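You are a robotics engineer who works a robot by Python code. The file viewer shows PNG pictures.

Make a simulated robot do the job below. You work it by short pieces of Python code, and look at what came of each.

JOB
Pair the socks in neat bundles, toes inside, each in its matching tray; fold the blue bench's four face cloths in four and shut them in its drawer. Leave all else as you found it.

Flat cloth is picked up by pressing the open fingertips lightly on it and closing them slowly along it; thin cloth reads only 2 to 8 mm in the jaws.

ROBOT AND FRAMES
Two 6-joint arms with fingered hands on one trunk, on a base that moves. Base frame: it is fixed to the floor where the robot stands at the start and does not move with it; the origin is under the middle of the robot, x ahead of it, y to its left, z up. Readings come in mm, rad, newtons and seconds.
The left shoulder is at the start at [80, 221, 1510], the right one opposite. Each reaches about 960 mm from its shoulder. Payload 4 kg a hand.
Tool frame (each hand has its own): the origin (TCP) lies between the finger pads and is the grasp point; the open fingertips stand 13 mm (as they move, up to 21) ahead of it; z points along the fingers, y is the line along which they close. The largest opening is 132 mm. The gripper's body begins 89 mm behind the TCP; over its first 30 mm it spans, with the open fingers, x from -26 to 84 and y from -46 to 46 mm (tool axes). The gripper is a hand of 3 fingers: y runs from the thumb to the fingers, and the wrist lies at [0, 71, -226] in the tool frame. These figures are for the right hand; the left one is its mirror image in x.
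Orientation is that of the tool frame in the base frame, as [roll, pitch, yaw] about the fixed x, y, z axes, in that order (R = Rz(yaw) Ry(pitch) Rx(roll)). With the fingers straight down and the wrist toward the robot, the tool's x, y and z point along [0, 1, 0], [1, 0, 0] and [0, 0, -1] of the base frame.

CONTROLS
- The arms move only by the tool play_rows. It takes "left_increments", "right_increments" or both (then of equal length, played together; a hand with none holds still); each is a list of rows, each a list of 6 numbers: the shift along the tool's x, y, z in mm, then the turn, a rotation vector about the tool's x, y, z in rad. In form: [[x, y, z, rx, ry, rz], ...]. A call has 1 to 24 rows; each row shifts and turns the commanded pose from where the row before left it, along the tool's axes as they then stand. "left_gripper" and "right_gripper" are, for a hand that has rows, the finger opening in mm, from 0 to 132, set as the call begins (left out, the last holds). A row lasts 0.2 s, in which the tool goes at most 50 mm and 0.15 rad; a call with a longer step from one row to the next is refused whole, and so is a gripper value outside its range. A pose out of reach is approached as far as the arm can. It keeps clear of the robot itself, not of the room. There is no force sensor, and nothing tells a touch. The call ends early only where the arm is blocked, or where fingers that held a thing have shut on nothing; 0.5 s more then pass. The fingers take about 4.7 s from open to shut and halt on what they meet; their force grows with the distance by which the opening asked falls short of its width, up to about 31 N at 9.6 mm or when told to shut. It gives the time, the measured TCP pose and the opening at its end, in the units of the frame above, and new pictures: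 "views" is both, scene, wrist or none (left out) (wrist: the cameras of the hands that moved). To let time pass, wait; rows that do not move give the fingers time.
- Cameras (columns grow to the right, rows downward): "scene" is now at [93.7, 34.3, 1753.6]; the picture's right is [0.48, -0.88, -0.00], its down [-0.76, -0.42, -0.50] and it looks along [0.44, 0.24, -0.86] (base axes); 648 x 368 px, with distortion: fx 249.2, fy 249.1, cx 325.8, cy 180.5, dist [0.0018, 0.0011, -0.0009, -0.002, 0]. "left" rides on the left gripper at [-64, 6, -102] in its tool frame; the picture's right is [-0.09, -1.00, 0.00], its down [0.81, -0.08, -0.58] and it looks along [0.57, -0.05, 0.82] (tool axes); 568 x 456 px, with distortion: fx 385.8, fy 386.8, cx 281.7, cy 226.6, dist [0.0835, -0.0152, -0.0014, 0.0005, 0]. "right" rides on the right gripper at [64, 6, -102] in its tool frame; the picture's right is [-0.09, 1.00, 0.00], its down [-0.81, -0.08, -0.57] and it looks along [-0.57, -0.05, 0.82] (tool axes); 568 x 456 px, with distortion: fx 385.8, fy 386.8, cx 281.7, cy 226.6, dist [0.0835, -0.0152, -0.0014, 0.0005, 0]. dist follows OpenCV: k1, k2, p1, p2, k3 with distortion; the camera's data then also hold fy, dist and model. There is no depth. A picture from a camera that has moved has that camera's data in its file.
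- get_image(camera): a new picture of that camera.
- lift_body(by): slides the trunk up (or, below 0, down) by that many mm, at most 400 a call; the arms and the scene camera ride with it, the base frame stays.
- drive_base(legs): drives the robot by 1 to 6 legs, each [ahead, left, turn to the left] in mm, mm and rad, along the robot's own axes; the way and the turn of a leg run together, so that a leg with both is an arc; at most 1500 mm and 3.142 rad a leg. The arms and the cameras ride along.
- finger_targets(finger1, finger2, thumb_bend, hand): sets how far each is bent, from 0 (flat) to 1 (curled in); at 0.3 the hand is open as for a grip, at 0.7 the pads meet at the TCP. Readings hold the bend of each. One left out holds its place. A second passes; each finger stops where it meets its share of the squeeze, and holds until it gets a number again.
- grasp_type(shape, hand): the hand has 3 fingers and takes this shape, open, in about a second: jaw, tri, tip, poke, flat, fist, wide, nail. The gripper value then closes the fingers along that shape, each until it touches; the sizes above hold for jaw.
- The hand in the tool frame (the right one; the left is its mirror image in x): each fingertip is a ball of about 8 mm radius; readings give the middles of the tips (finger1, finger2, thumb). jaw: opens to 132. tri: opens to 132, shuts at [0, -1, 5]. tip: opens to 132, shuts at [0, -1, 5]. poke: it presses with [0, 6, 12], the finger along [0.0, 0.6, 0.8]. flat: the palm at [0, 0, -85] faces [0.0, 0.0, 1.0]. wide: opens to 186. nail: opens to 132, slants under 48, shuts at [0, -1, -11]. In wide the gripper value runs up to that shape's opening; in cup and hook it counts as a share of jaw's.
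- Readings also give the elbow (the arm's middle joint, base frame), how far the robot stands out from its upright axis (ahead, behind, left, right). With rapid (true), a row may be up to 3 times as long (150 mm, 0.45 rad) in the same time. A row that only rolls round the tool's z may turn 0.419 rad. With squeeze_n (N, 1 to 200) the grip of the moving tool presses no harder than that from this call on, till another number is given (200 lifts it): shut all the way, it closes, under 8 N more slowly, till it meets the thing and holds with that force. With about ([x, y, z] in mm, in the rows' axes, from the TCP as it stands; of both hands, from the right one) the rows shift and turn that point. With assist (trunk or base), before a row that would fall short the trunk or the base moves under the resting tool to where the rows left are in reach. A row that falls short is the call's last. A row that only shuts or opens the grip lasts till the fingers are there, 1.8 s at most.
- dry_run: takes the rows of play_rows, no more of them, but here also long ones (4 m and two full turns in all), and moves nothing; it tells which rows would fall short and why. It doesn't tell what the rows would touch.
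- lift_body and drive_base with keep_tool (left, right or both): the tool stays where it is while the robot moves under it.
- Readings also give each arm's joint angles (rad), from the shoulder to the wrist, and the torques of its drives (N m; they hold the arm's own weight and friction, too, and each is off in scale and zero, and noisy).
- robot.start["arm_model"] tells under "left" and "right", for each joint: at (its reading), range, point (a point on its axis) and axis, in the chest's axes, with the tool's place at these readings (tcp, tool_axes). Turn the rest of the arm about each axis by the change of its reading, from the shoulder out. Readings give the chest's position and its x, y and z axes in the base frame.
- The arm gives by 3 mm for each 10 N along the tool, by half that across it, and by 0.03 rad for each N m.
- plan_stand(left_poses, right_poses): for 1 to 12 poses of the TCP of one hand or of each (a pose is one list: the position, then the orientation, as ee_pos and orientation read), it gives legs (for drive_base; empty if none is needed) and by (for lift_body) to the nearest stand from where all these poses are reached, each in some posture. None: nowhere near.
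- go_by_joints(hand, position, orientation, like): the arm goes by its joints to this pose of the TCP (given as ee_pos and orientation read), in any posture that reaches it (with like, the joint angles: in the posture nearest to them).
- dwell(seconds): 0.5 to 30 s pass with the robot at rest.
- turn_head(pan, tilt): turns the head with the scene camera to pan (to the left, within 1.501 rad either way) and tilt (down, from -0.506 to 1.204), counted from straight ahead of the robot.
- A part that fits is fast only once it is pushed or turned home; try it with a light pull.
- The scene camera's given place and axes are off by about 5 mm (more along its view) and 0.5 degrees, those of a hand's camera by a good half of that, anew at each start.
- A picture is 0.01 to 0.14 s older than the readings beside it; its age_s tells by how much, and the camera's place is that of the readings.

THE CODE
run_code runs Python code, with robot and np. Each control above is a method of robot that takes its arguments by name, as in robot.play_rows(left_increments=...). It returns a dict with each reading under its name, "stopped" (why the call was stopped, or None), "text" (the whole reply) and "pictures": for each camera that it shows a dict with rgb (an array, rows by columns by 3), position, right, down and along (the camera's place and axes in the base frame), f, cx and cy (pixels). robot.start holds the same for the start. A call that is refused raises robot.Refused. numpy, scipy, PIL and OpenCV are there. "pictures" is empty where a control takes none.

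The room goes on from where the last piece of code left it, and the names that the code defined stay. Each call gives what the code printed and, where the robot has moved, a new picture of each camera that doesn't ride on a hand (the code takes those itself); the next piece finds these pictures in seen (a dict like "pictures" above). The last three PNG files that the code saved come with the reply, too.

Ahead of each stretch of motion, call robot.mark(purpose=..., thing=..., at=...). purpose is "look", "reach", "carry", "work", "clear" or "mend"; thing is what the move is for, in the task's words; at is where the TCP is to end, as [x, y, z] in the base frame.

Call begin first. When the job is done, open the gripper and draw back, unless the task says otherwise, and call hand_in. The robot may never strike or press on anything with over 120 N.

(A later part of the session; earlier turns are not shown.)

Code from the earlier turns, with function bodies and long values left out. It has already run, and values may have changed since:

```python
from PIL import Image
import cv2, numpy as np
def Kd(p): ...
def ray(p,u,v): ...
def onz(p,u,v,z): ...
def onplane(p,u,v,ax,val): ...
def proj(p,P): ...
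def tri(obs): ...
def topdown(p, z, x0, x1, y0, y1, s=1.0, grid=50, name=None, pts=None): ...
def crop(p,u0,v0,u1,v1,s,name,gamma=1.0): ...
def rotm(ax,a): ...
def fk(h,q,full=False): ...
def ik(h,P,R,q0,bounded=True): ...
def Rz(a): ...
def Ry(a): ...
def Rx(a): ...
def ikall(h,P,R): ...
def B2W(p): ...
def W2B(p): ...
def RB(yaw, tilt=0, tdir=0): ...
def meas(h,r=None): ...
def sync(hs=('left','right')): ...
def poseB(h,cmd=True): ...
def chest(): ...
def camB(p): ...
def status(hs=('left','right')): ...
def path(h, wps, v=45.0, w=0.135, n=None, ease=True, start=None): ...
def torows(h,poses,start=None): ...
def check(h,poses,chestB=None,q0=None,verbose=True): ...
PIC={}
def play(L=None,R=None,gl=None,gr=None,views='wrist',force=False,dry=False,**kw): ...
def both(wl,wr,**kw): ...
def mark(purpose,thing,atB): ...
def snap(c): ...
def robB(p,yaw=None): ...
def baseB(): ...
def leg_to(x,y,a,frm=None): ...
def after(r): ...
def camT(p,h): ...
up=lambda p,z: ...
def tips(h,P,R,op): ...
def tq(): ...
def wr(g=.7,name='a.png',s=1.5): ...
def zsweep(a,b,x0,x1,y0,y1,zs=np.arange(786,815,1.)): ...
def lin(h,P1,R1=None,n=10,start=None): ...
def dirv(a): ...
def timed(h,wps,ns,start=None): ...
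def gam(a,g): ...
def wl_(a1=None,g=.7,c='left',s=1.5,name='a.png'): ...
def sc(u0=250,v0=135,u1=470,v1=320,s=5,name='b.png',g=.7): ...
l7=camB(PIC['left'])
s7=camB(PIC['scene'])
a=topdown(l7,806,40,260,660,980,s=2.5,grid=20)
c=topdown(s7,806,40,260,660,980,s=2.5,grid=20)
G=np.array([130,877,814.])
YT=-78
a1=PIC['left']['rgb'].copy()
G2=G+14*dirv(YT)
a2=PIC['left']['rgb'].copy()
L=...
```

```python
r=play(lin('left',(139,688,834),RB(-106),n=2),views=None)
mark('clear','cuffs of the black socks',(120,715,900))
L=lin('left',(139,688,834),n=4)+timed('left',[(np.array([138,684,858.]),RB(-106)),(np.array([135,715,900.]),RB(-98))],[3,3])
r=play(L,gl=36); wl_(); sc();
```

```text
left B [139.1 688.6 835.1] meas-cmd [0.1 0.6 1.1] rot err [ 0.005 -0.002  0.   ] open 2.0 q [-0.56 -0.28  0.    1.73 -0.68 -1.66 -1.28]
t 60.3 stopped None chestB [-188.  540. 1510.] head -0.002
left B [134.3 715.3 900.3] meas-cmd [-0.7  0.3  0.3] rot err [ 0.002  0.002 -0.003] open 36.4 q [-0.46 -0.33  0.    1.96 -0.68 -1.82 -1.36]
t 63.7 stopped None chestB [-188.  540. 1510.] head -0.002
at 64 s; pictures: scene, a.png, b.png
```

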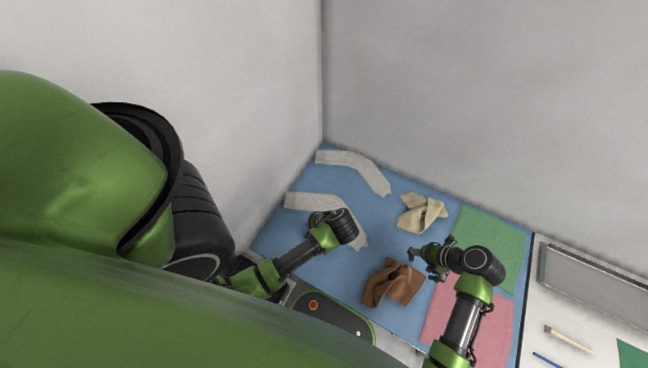

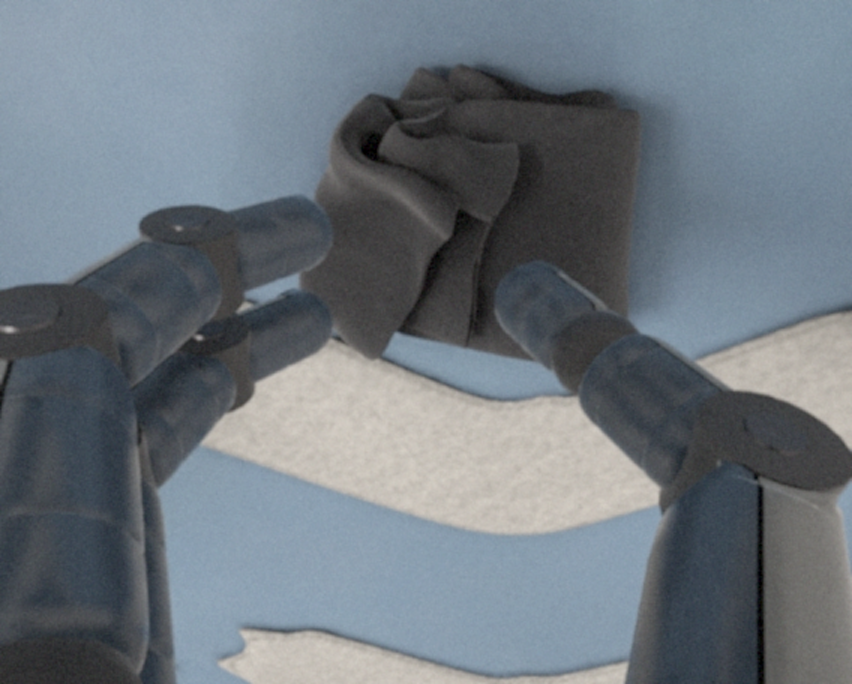

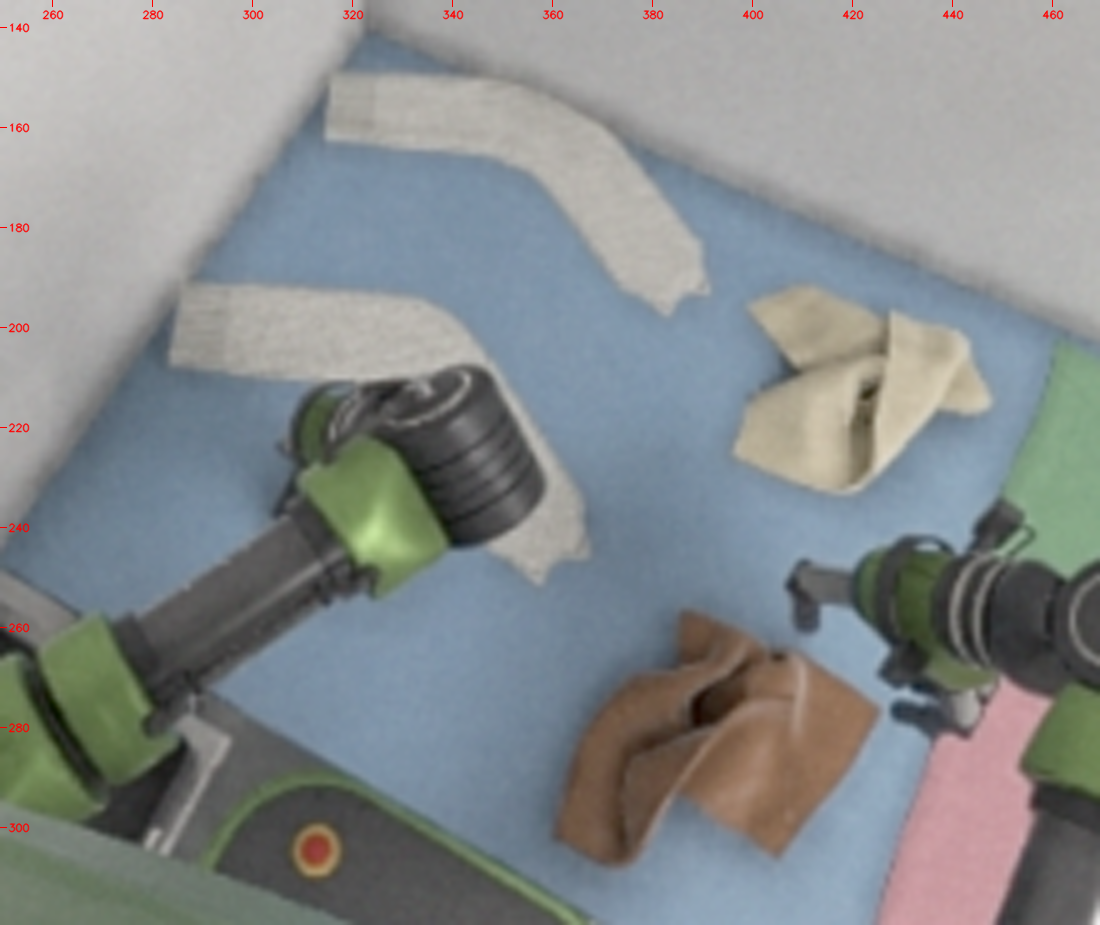

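```python
x,y,a=baseB()
mark('reach','far grey sock',(513,880,816))
after(robot.drive_base(legs=[[125,0,0]]))
GL=np.array([512,880,0.]); GR=np.array([474,619,0.]); YL=-68; YR=-115
wl=[(np.array([400,820,895.]),RB(-80)),(up(GL,875)+[0,-10,0],RB(YL))]
wr_=[(np.array([400,510,920.]),RB(-108)),(up(GR,875),RB(YR))]
L,R=both(wl,wr_); play(L,R,dry=True)
r=play(L,R,gl=36,gr=36); wr()
l8=camB(PIC['left']); r8=camB(PIC['right'])
pts=tips('left',up(GL,812),RB(YL),36)+tips('right',up(GR,812),RB(YR),36)
a=topdown(l8,802,400,600,780,980,s=3,grid=20,pts=pts); b=topdown(r8,802,160,540,530,780,s=1.58,grid=20,pts=pts)
Image.fromarray(gam(np.hstack([a,b[:600]]),.8)).save('b.png')
```

```text
base [-60.576 539.408   0.   ]
left B [262.4 715.  899.5] meas-cmd [0. 0. 0.] rot err [0. 0. 0.] open 36.4 q [-0.46 -0.32  0.    1.96 -0.68 -1.82 -1.36]
right B [327.9 380.2 929.5] meas-cmd [0. 0. 0.] rot err [0. 0. 0.] open 57.8 q [ 0.03 -0.23  0.    1.97  0.69 -1.61  1.79]
t 65.5 stopped None chestB [ -59.  540. 1510.] head 0.0
 check left n 8 err 0.0 margin 0.21 (j5) jump 0.19 qend [ 0.08  0.42  0.    1.02 -0.66 -1.66 -1.26]
 check right n 8 err 0.0 margin 0.45 (j5) jump 0.16 qend [-0.51  0.3   0.    1.19  0.48 -0.96  2.34]
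left B [510.7 870.1 875.5] meas-cmd [-1.3  0.1  0.5] rot err [-0.003 -0.003 -0.005] open 36.4 q [ 0.08  0.4   0.    1.05 -0.66 -1.66 -1.26]
right B [472.2 619.4 876.1] meas-cmd [-1.8  0.4  1.1] rot err [-0.004 -0.006  0.001] open 36.0 q [-0.51  0.29  0.    1.22  0.47 -0.96  2.35]
t 68.4 stopped None chestB [ -59.  541. 1510.] head 0.0
at 68 s; pictures: scene, a.png, b.png
```

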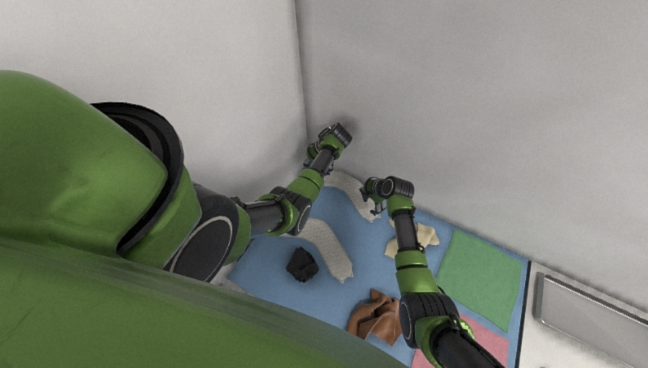

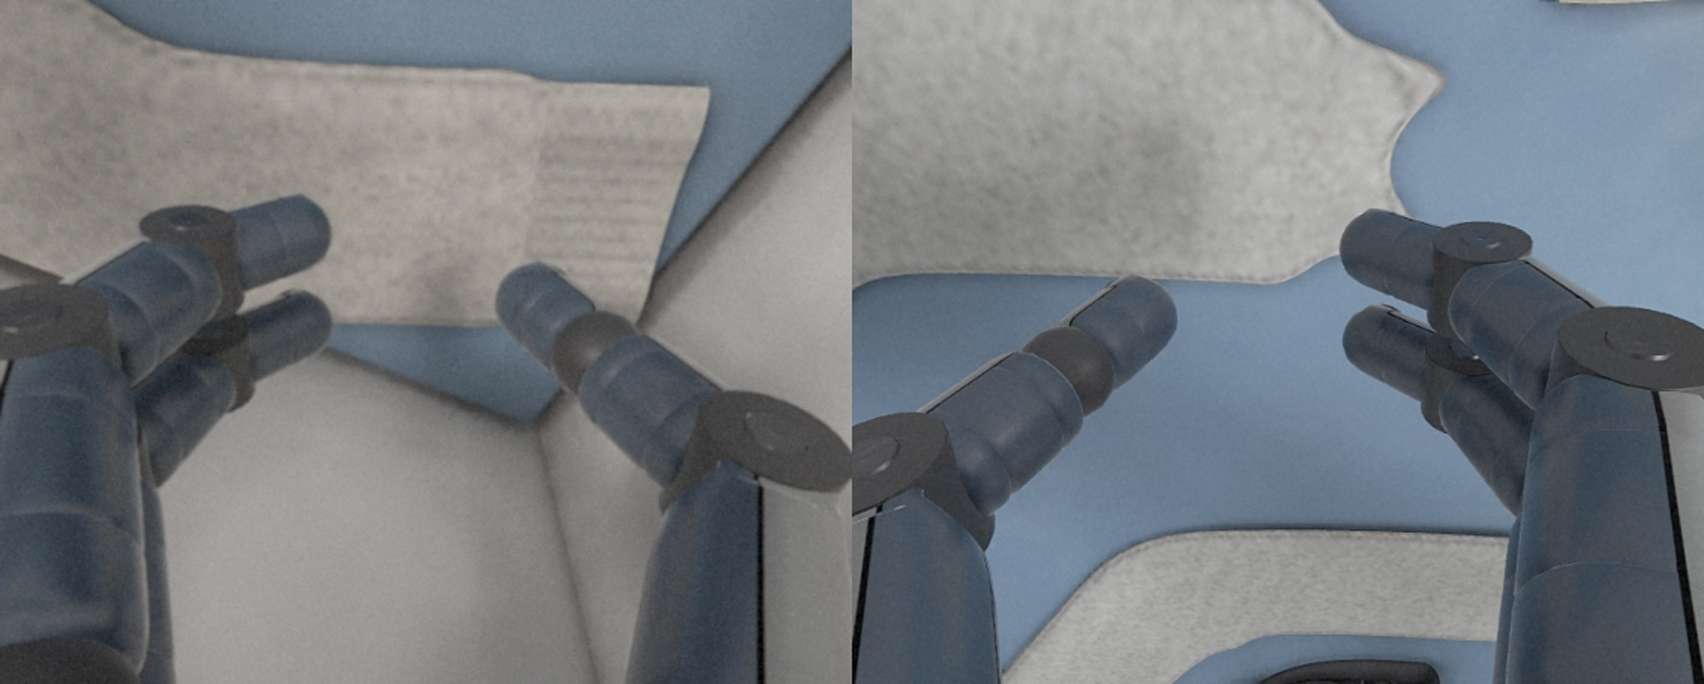

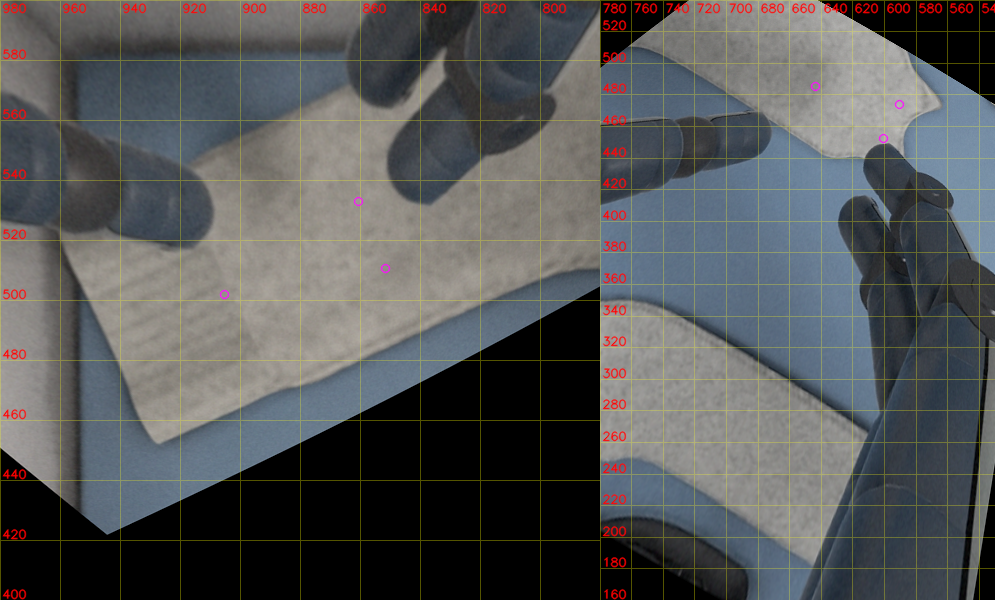

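```python
GL=np.array([509,881,812.5]); GR=np.array([479,620,812.5]); YL=-75; YR=-115
L=timed('left',[(up(GL,828),RB(YL)),(GL,RB(YL))],[3,3]); R=timed('right',[(up(GR,828),RB(YR)),(GR,RB(YR))],[3,3])
r=play(L,R,views=None)
GL2=GL+13*dirv(YL); GR2=GR-13*dirv(YR)
L=lin('left',GL2,n=7); R=lin('right',GR2,n=7); L+=[L[-1]]*2; R+=[R[-1]]*2
mark('work','far grey sock',GL2)
r=play(L,R,gl=0,gr=0); tq(); wr()
```

```text
left B [508.5 881.2 816. ] meas-cmd [-0.5  0.2  3.5] rot err [ 0.    -0.007  0.002] open 36.7 q [ 0.1   0.45  0.    0.8  -0.7  -1.42 -1.23]
right B [477.8 620.  815.9] meas-cmd [-1.2  0.   3.4] rot err [-0.005 -0.007  0.001] open 36.0 q [-0.51  0.37  0.    0.92  0.56 -0.77  2.2 ]
t 69.8 stopped None chestB [ -60.  541. 1510.] head 0.0
left B [513.6 867.3 816.5] meas-cmd [ 1.2 -1.1  4. ] rot err [ 0.    -0.007  0.   ] open 0.0 q [ 0.08  0.47  0.    0.77 -0.69 -1.42 -1.21]
right B [483.9 631.7 816.2] meas-cmd [-0.6 -0.   3.7] rot err [-0.002 -0.009  0.002] open 0.0 q [-0.52  0.41  0.    0.85  0.57 -0.74  2.2 ]
t 72.2 stopped None chestB [ -60.  540. 1510.] head 0.0
tq [1.65, 13.42, -1.22, 3.11, -0.22, -0.09, -0.05] [-0.08, 12.47, -0.22, 5.47, -0.19, 0.11, 0.19]
tips [[-12.7, 5.1, 6.0], [12.0, 7.4, 5.9], [0.3, -8.6, 3.8]] [[11.0, 3.8, 6.3], [-11.3, 5.0, 5.1], [-0.3, -10.0, 3.1]]
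at 73 s; pictures: scene, a.png
```

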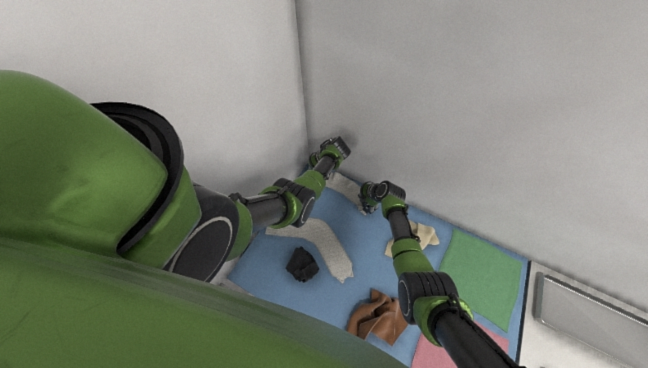

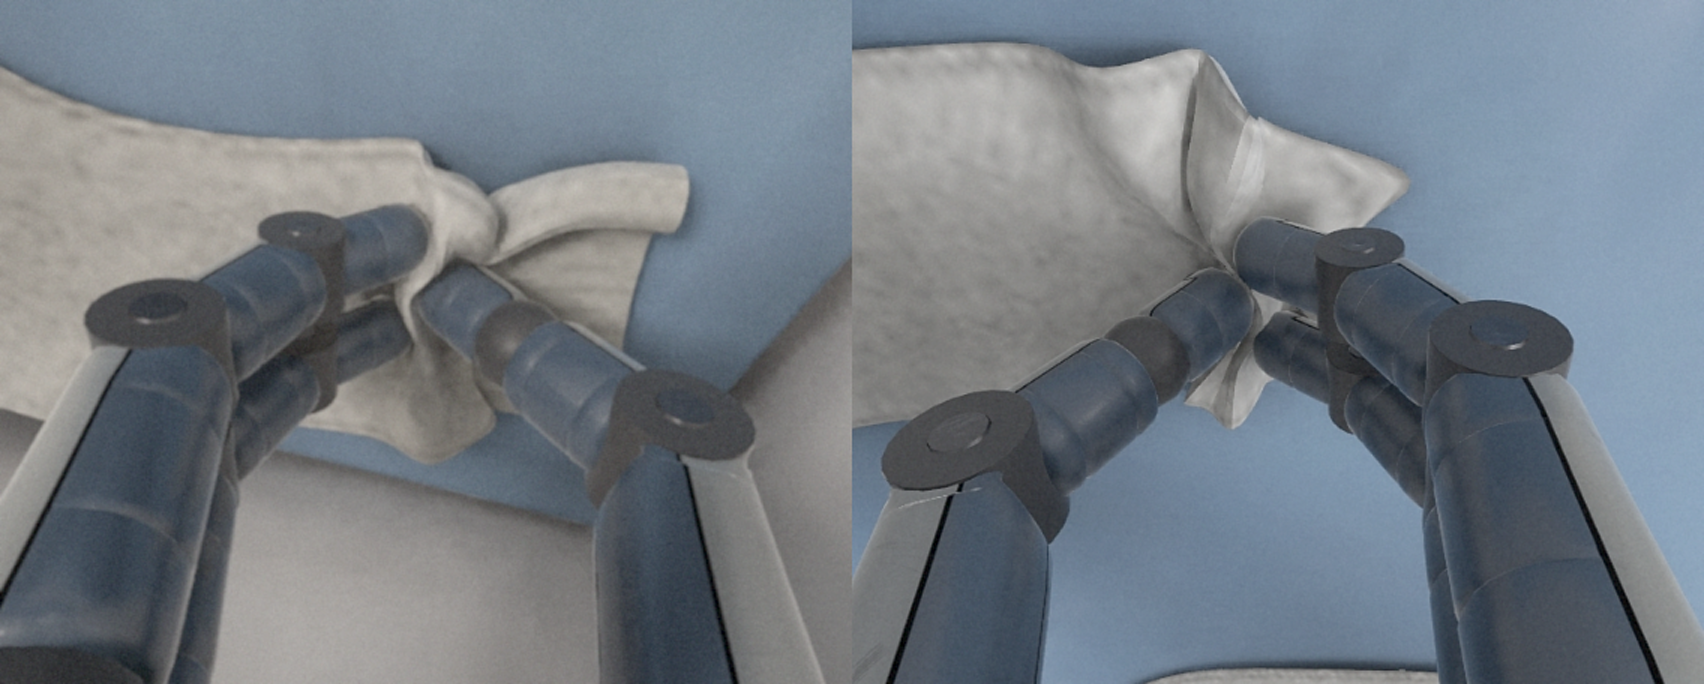

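```python
TL=GL2+[-260,0,0]; TR=GR2+[-260,0,0]
mark('carry','far grey sock',TL)
L,R=both([(up(GL2,850)+[-12,0,0],None),(up(GL2,885)+[-70,0,0],None),(up(TL,888)+[45,10,0],None)],[(up(GR2,850)+[-12,0,0],None),(up(GR2,885)+[-70,0,0],None),(up(TR,888)+[45,10,0],None)],v=28)
r=play(L,R); wr(); sc(240,160,460,345);
```

```text
left B [297.  878.1 888.8] meas-cmd [-0.3 -0.3  0.8] rot err [-0.002 -0.006  0.002] open 0.0 q [ 0.16 -0.22  0.    1.84 -0.7  -1.67 -1.52]
right B [267.8 641.7 888.2] meas-cmd [-1.7 -0.1  0.2] rot err [ 0.001 -0.002  0.001] open 0.0 q [-0.87 -0.12  0.    1.74  0.21 -0.95  2.81]
t 75.6 stopped None chestB [ -61.  541. 1510.] head 0.0
at 76 s; pictures: scene, a.png, b.png
```

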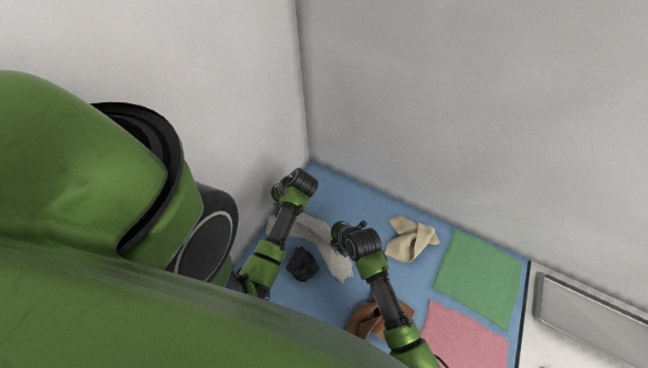

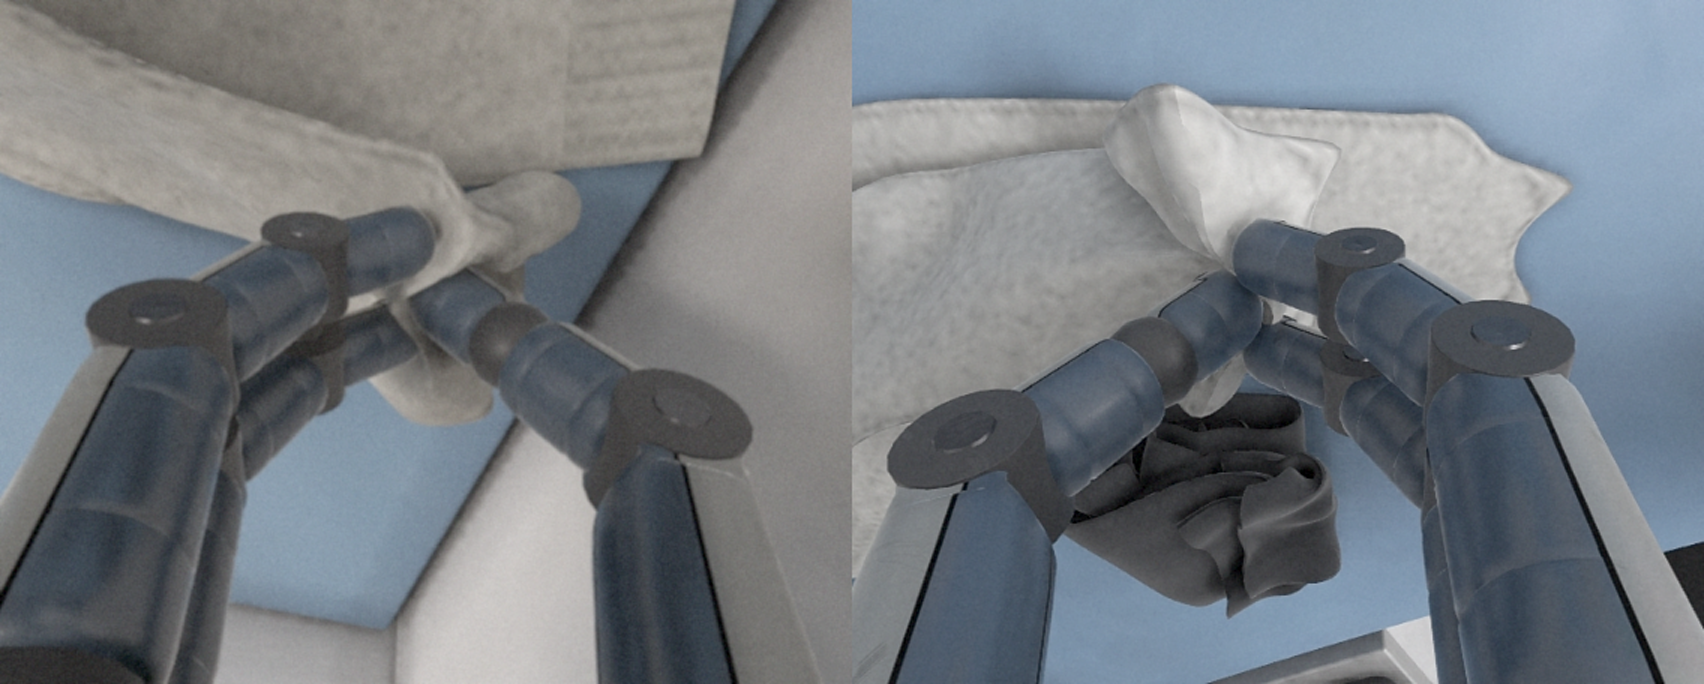

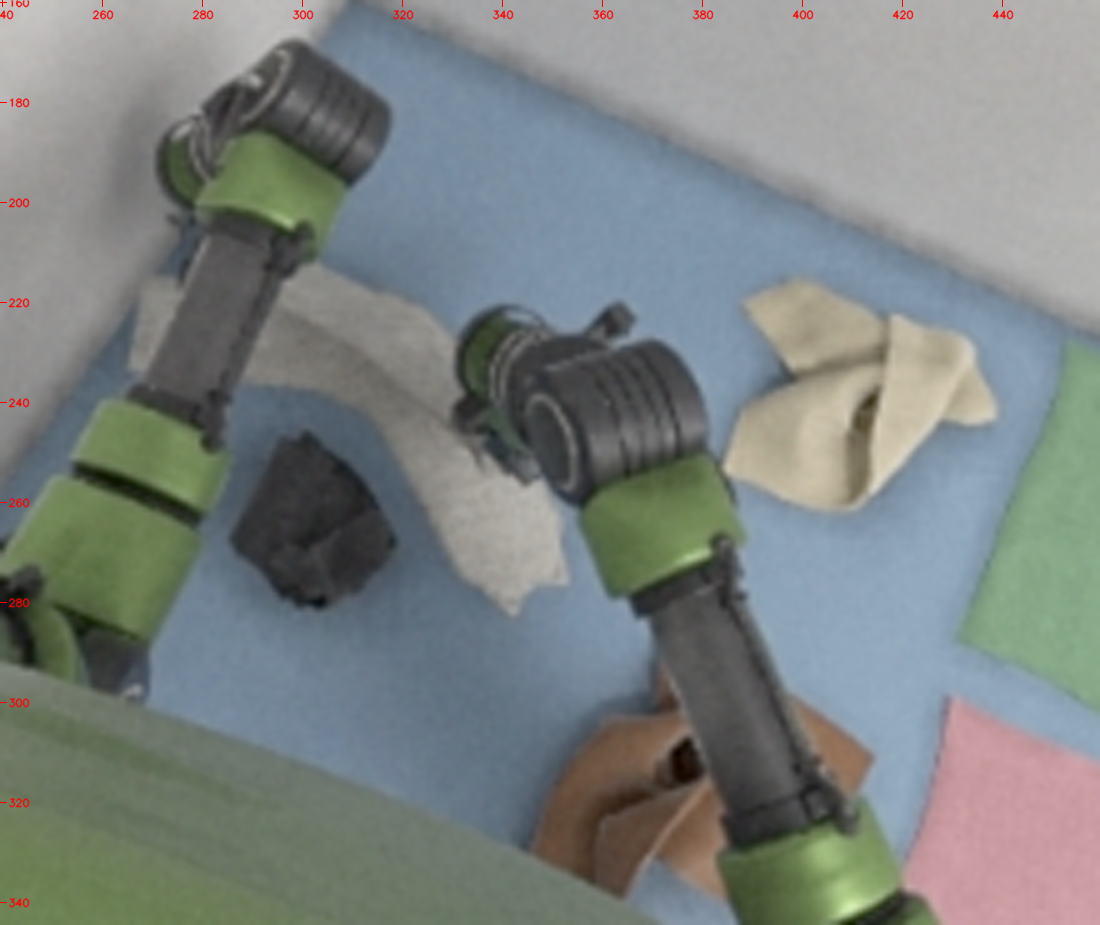

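```python
wl=[(up(TL,866)+[18,22,0],None),(up(TL,842)+[4,6,0],None),(up(TL,826)+[-2,-4,0],None),(up(TL,819.5)+[-2,1,0],None)]
wr_=[(up(TR,878)+[28,22,0],None),(up(TR,862)+[10,4,0],None),(up(TR,842)+[-2,-10,0],None),(up(TR,819.5)+[-1,-3,0],None)]
L=timed('left',wl,[3,2,2,3]); R=timed('right',wr_,[3,2,2,3])
r=play(L,R); wr(name='b.png')
mark('clear','far grey sock',up(TL,880))
PL,_=poseB('left'); PR,_=poseB('right')
L=lin('left',PL-11*dirv(YL),n=7); R=lin('right',PR+11*dirv(YR),n=7)
L+=timed('left',[(up(L[-1][0],850),None),(np.array([252,850,890.]),RB(-80))],[2,2],start=L[-1]); R+=timed('right',[(up(R[-1][0],850),None),(np.array([232,605,895.]),None)],[2,2],start=R[-1])
r=play(L,R,gl=36,gr=36); wr()
```

```text
left B [249.2 868.5 820. ] meas-cmd [-1.1 -0.9  0.5] rot err [-0.002 -0.006  0.002] open 0.0 q [ 0.16 -0.31  0.    1.71 -0.69 -1.5  -1.38]
right B [221.7 628.1 820.7] meas-cmd [-1.8 -0.7  1.2] rot err [ 0.002 -0.003  0.001] open 0.0 q [-0.95 -0.19  0.    1.61  0.18 -0.74  2.87]
t 78.4 stopped None chestB [ -62.  541. 1510.] head 0.0
left B [250.8 849.2 891.1] meas-cmd [-1.2 -0.8  1.1] rot err [-0.002  0.002  0.   ] open 37.1 q [ 0.08 -0.36  0.    1.96 -0.7  -1.66 -1.51]
right B [229.7 604.2 895.2] meas-cmd [-2.3 -0.8  0.2] rot err [ 0.003 -0.002  0.001] open 36.4 q [-0.88 -0.26  0.    1.89  0.2  -0.96  2.83]
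t 81.4 stopped None chestB [ -62.  541. 1510.] head 0.0
at 81 s; pictures: scene, b.png, a.png
```

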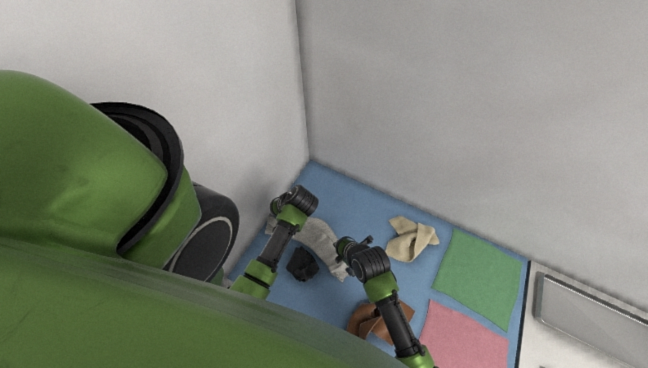

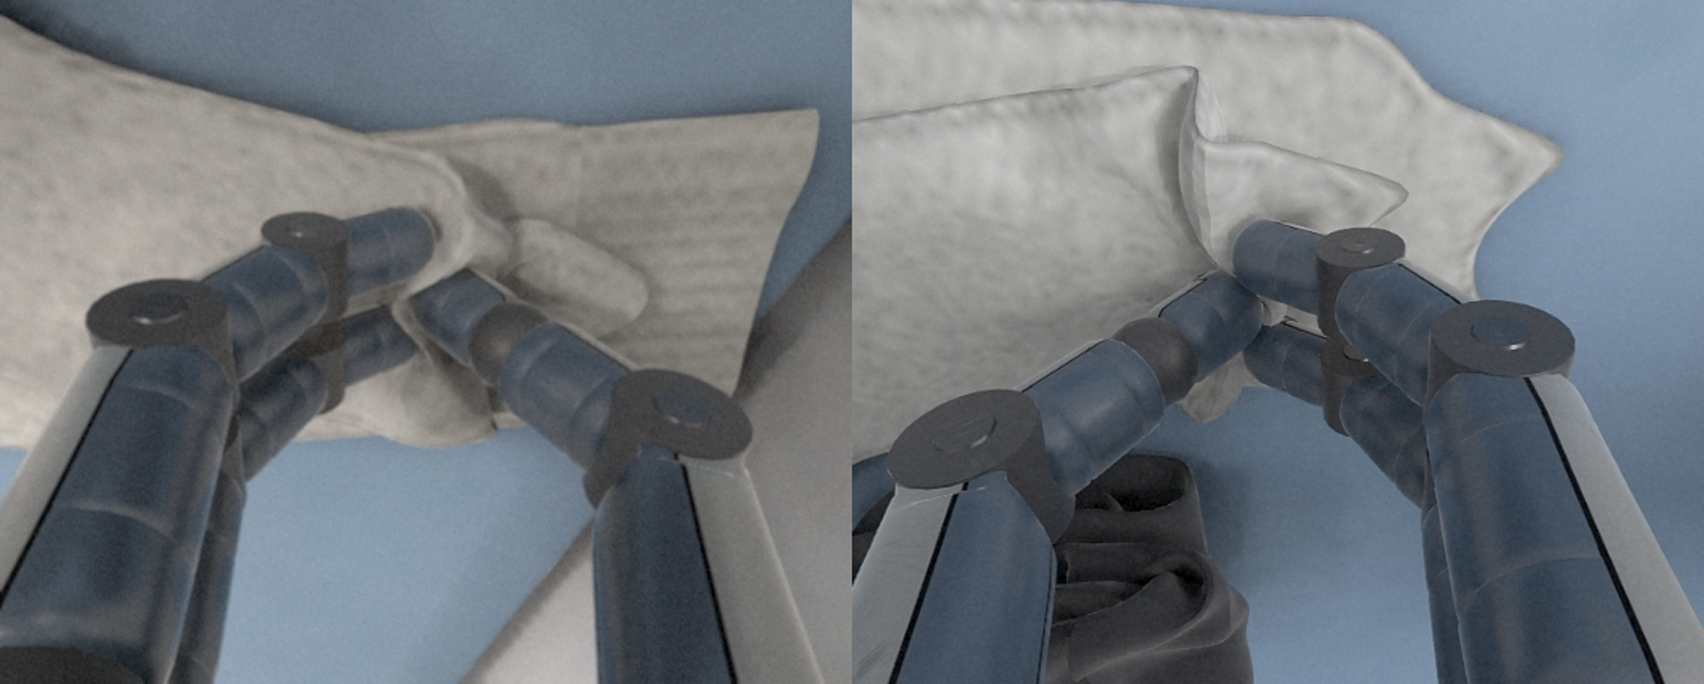

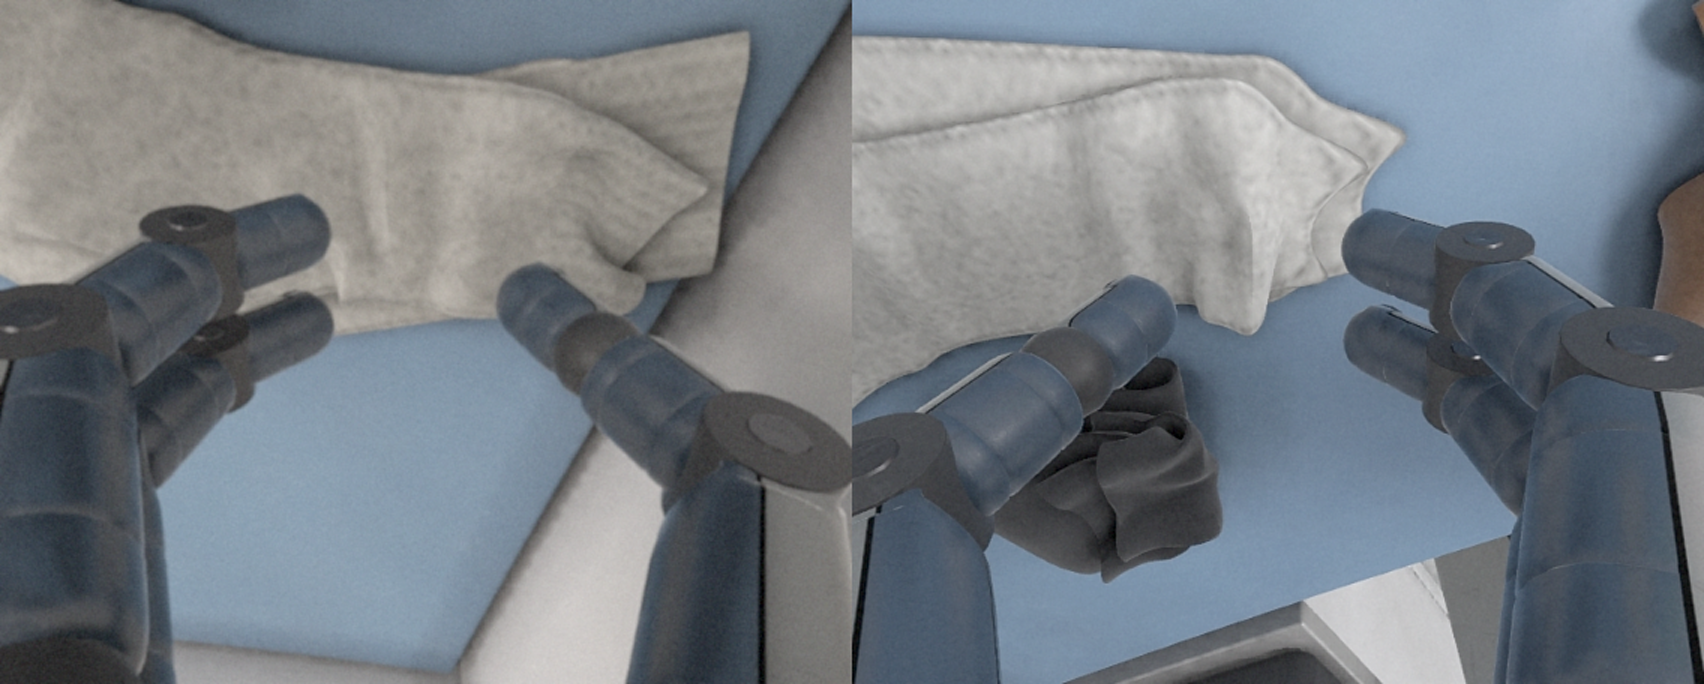

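```python
l9=camB(PIC['left']); r9=camB(PIC['right']); s9=snap('scene')
a=topdown(l9,804,140,400,720,980,s=2.5,grid=20); b=topdown(r9,803,140,400,520,780,s=2.5,grid=20)
c=topdown(s9,803,80,380,480,1000,s=2.5,grid=20)
Image.fromarray(gam(np.vstack([np.hstack([a,b]),c]),.9)).save('a.png')
```

```text
at 81 s; pictures: a.png
```

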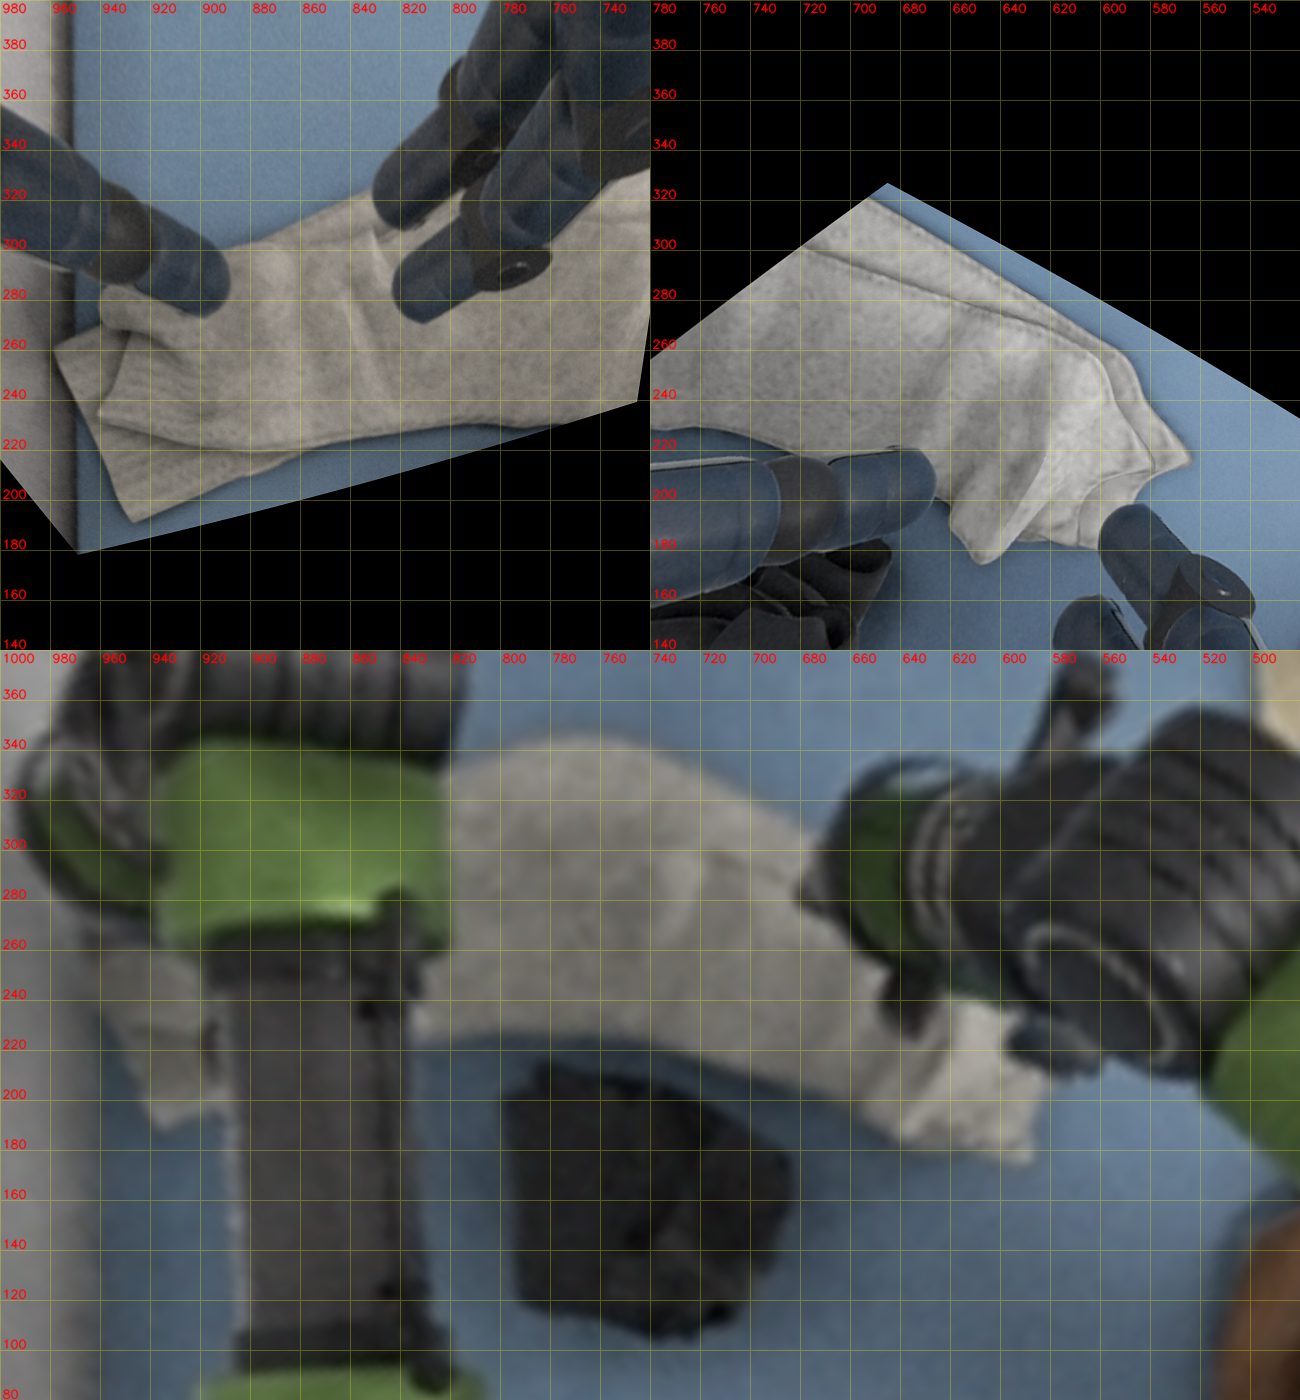

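```python
G=np.array([217,629,814.]); YT=-113
wl=[(np.array([238,725,885.]),RB(-96)),(up(G,850),RB(YT)),(up(G,826),RB(YT))]
wr_=[(np.array([270,490,925.]),RB(-106)),(np.array([320,380,935.]),RB(-100))]
L=timed('left',wl,[5,4,2]); R=timed('right',wr_,[4,5]); L+=lin('left',G,n=3,start=L[-1])
mark('reach','toes of the grey socks',G)
r=play(L,R,gl=38); a1=PIC['left']['rgb'].copy()
G2=G-12*dirv(YT)
L=lin('left',G2,n=7); L+=[L[-1]]*3
mark('work','toes of the grey socks',(285,735,832))
r=play(L,gl=0); tq(); a2=PIC['left']['rgb'].copy()
L=timed('left',[(np.array([224,630,838.]),RB(-112)),(np.array([232,588,852.]),RB(-108))],[2,3])
r=play(L); wl_(np.hstack([a1,a2]),s=1.1,g=.9); sc(240,160,460,345);
```

```text
left B [216.4 628.1 817.5] meas-cmd [-0.6 -0.9  3.5] rot err [-0.002 -0.009  0.   ] open 37.1 q [-0.86 -0.29  0.    1.69 -0.63 -1.72 -1.1 ]
right B [317.3 379.1 936. ] meas-cmd [-2.7 -0.9  1. ] rot err [-0.002 -0.007  0.001] open 36.4 q [ 0.03 -0.25  0.    2.    0.69 -1.61  1.79]
t 85.2 stopped None chestB [ -62.  540. 1510.] head 0.0
left B [221.3 638.1 816.9] meas-cmd [-0.4 -2.   2.9] rot err [-0.003 -0.008  0.   ] open 1.7 q [-0.82 -0.3   0.    1.69 -0.64 -1.69 -1.13]
t 87.8 stopped None chestB [ -62.  540. 1510.] head 0.0
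tq [0.68, 2.1, -1.11, 3.95, -0.12, -0.08, -0.04] [0.24, 3.74, -0.39, 8.33, 0.27, 0.08, 0.15]
tips [[-12.0, 7.0, 4.9], [11.8, 7.2, 5.0], [0.7, -9.2, 3.3]] [[13.0, 26.5, 5.8], [-12.4, 25.6, 4.7], [0.9, -27.1, 4.5]]
left B [230.8 586.5 853.2] meas-cmd [-1.2 -1.5  1.2] rot err [-0.003  0.003 -0.002] open 2.0 q [-0.9  -0.19  0.    1.71 -0.6  -1.89 -1.07]
t 90.5 stopped None chestB [ -61.  540. 1510.] head 0.0
at 91 s; pictures: scene, a.png, b.png
```

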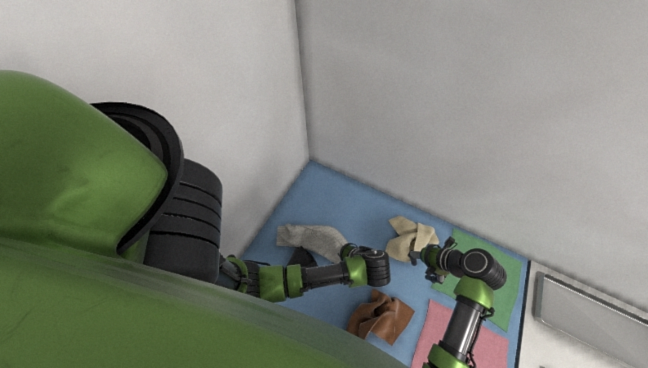

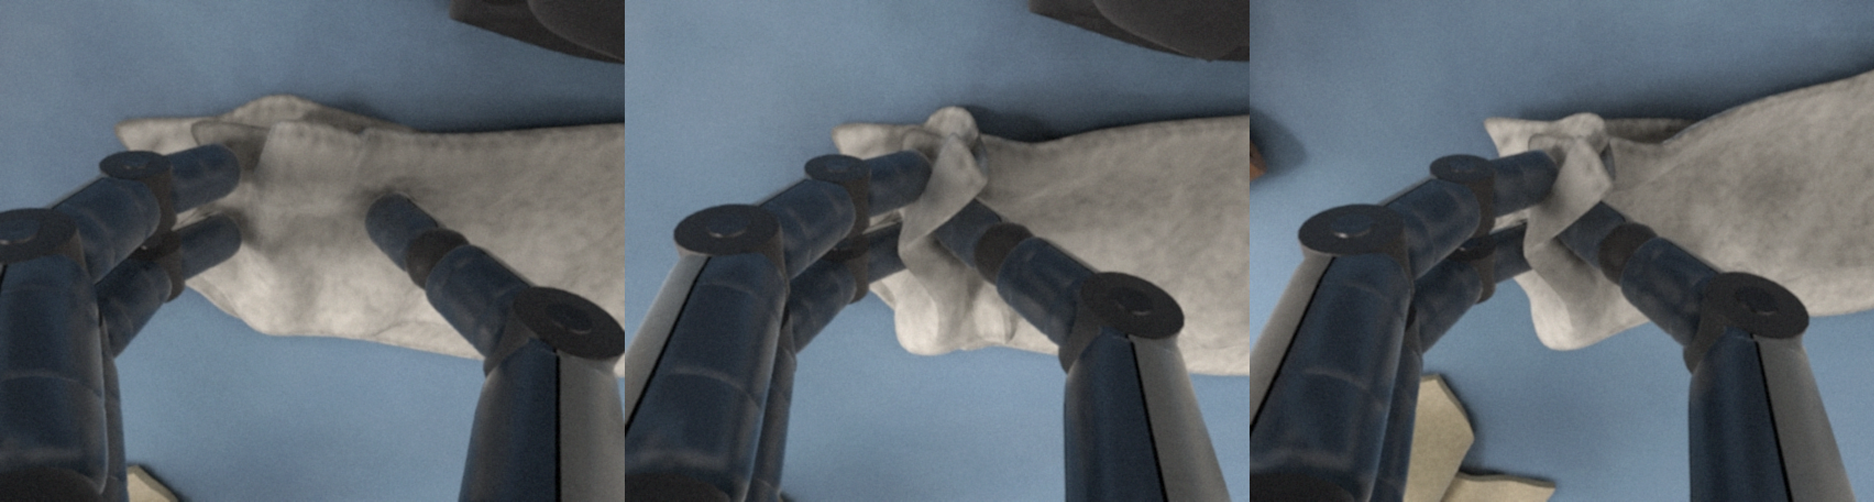

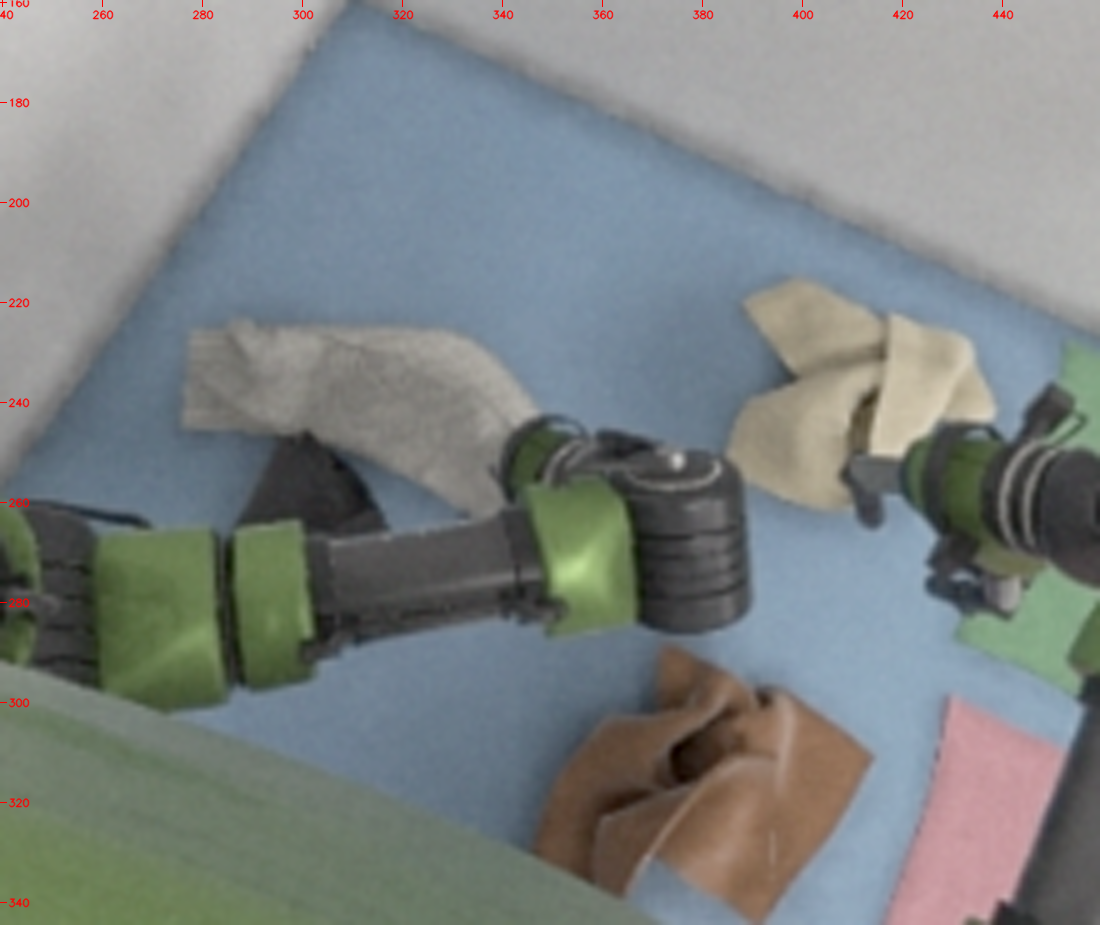

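```python
s9=camB(PIC['scene'])
c=topdown(s9,803,120,380,560,980,s=2.5,grid=20,name='a.png')
```

```text
at 91 s; pictures: a.png
```

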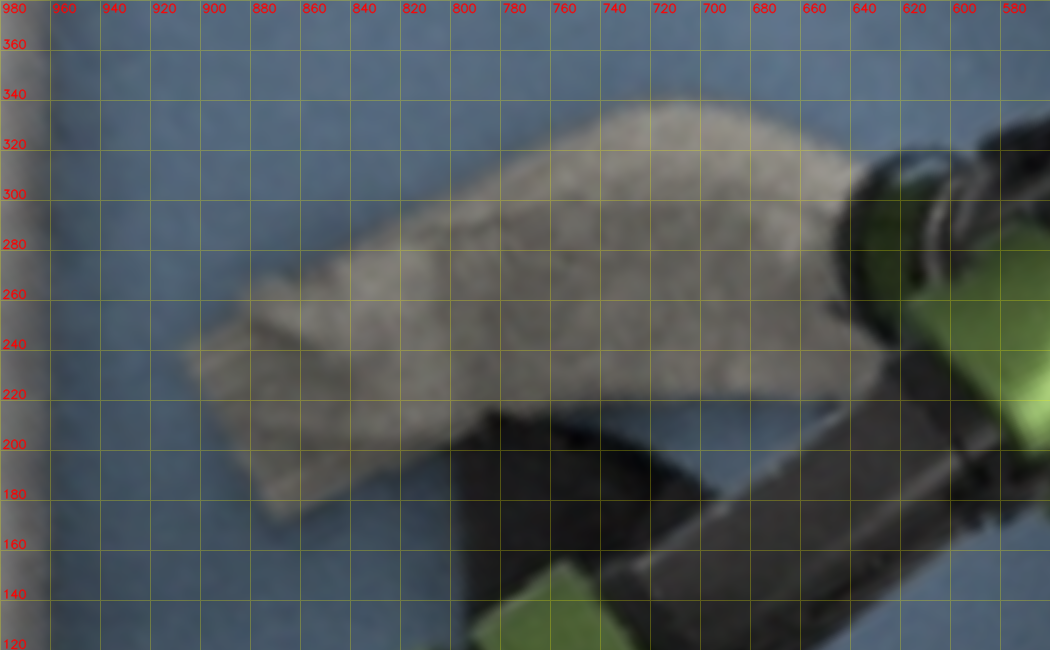

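```python
L=timed('left',[(np.array([245,620,874.]),RB(-106)),(np.array([262,665,880.]),RB(-100)),(np.array([272,706,858.]),RB(-93)),(np.array([273,728,830.]),RB(-88))],[2,2,2,3])
r=play(L); a1=PIC['left']['rgb'].copy()
mark('reach','cuffs of the grey socks',(222,850,815))
L=lin('left',(273,728,830),n=4)+timed('left',[(np.array([273,730,852.]),RB(-88)),(np.array([245,790,892.]),RB(-76))],[3,4])
r=play(L,gl=34); wl_(a1,g=.9)
l9=camB(PIC['left']); s9=snap('scene')
a=topdown(l9,806,140,360,620,940,s=2.5,grid=20); c=topdown(s9,806,140,360,620,940,s=2.5,grid=20)
Image.fromarray(gam(np.hstack([a,c]),.8)).save('b.png')
```

```text
left B [271.8 727.7 830.8] meas-cmd [-1.2 -0.3  0.8] rot err [-0.004 -0.     0.   ] open 2.0 q [-0.38 -0.26  0.    1.7  -0.64 -1.73 -1.16]
t 93.1 stopped None chestB [ -61.  540. 1510.] head 0.0
left B [242.9 789.4 892.8] meas-cmd [-2.1 -0.6  0.8] rot err [-0.002  0.002 -0.   ] open 33.7 q [-0.16 -0.36  0.    1.96 -0.66 -1.85 -1.27]
t 97.1 stopped None chestB [ -62.  540. 1510.] head 0.0
at 97 s; pictures: scene, a.png, b.png
```

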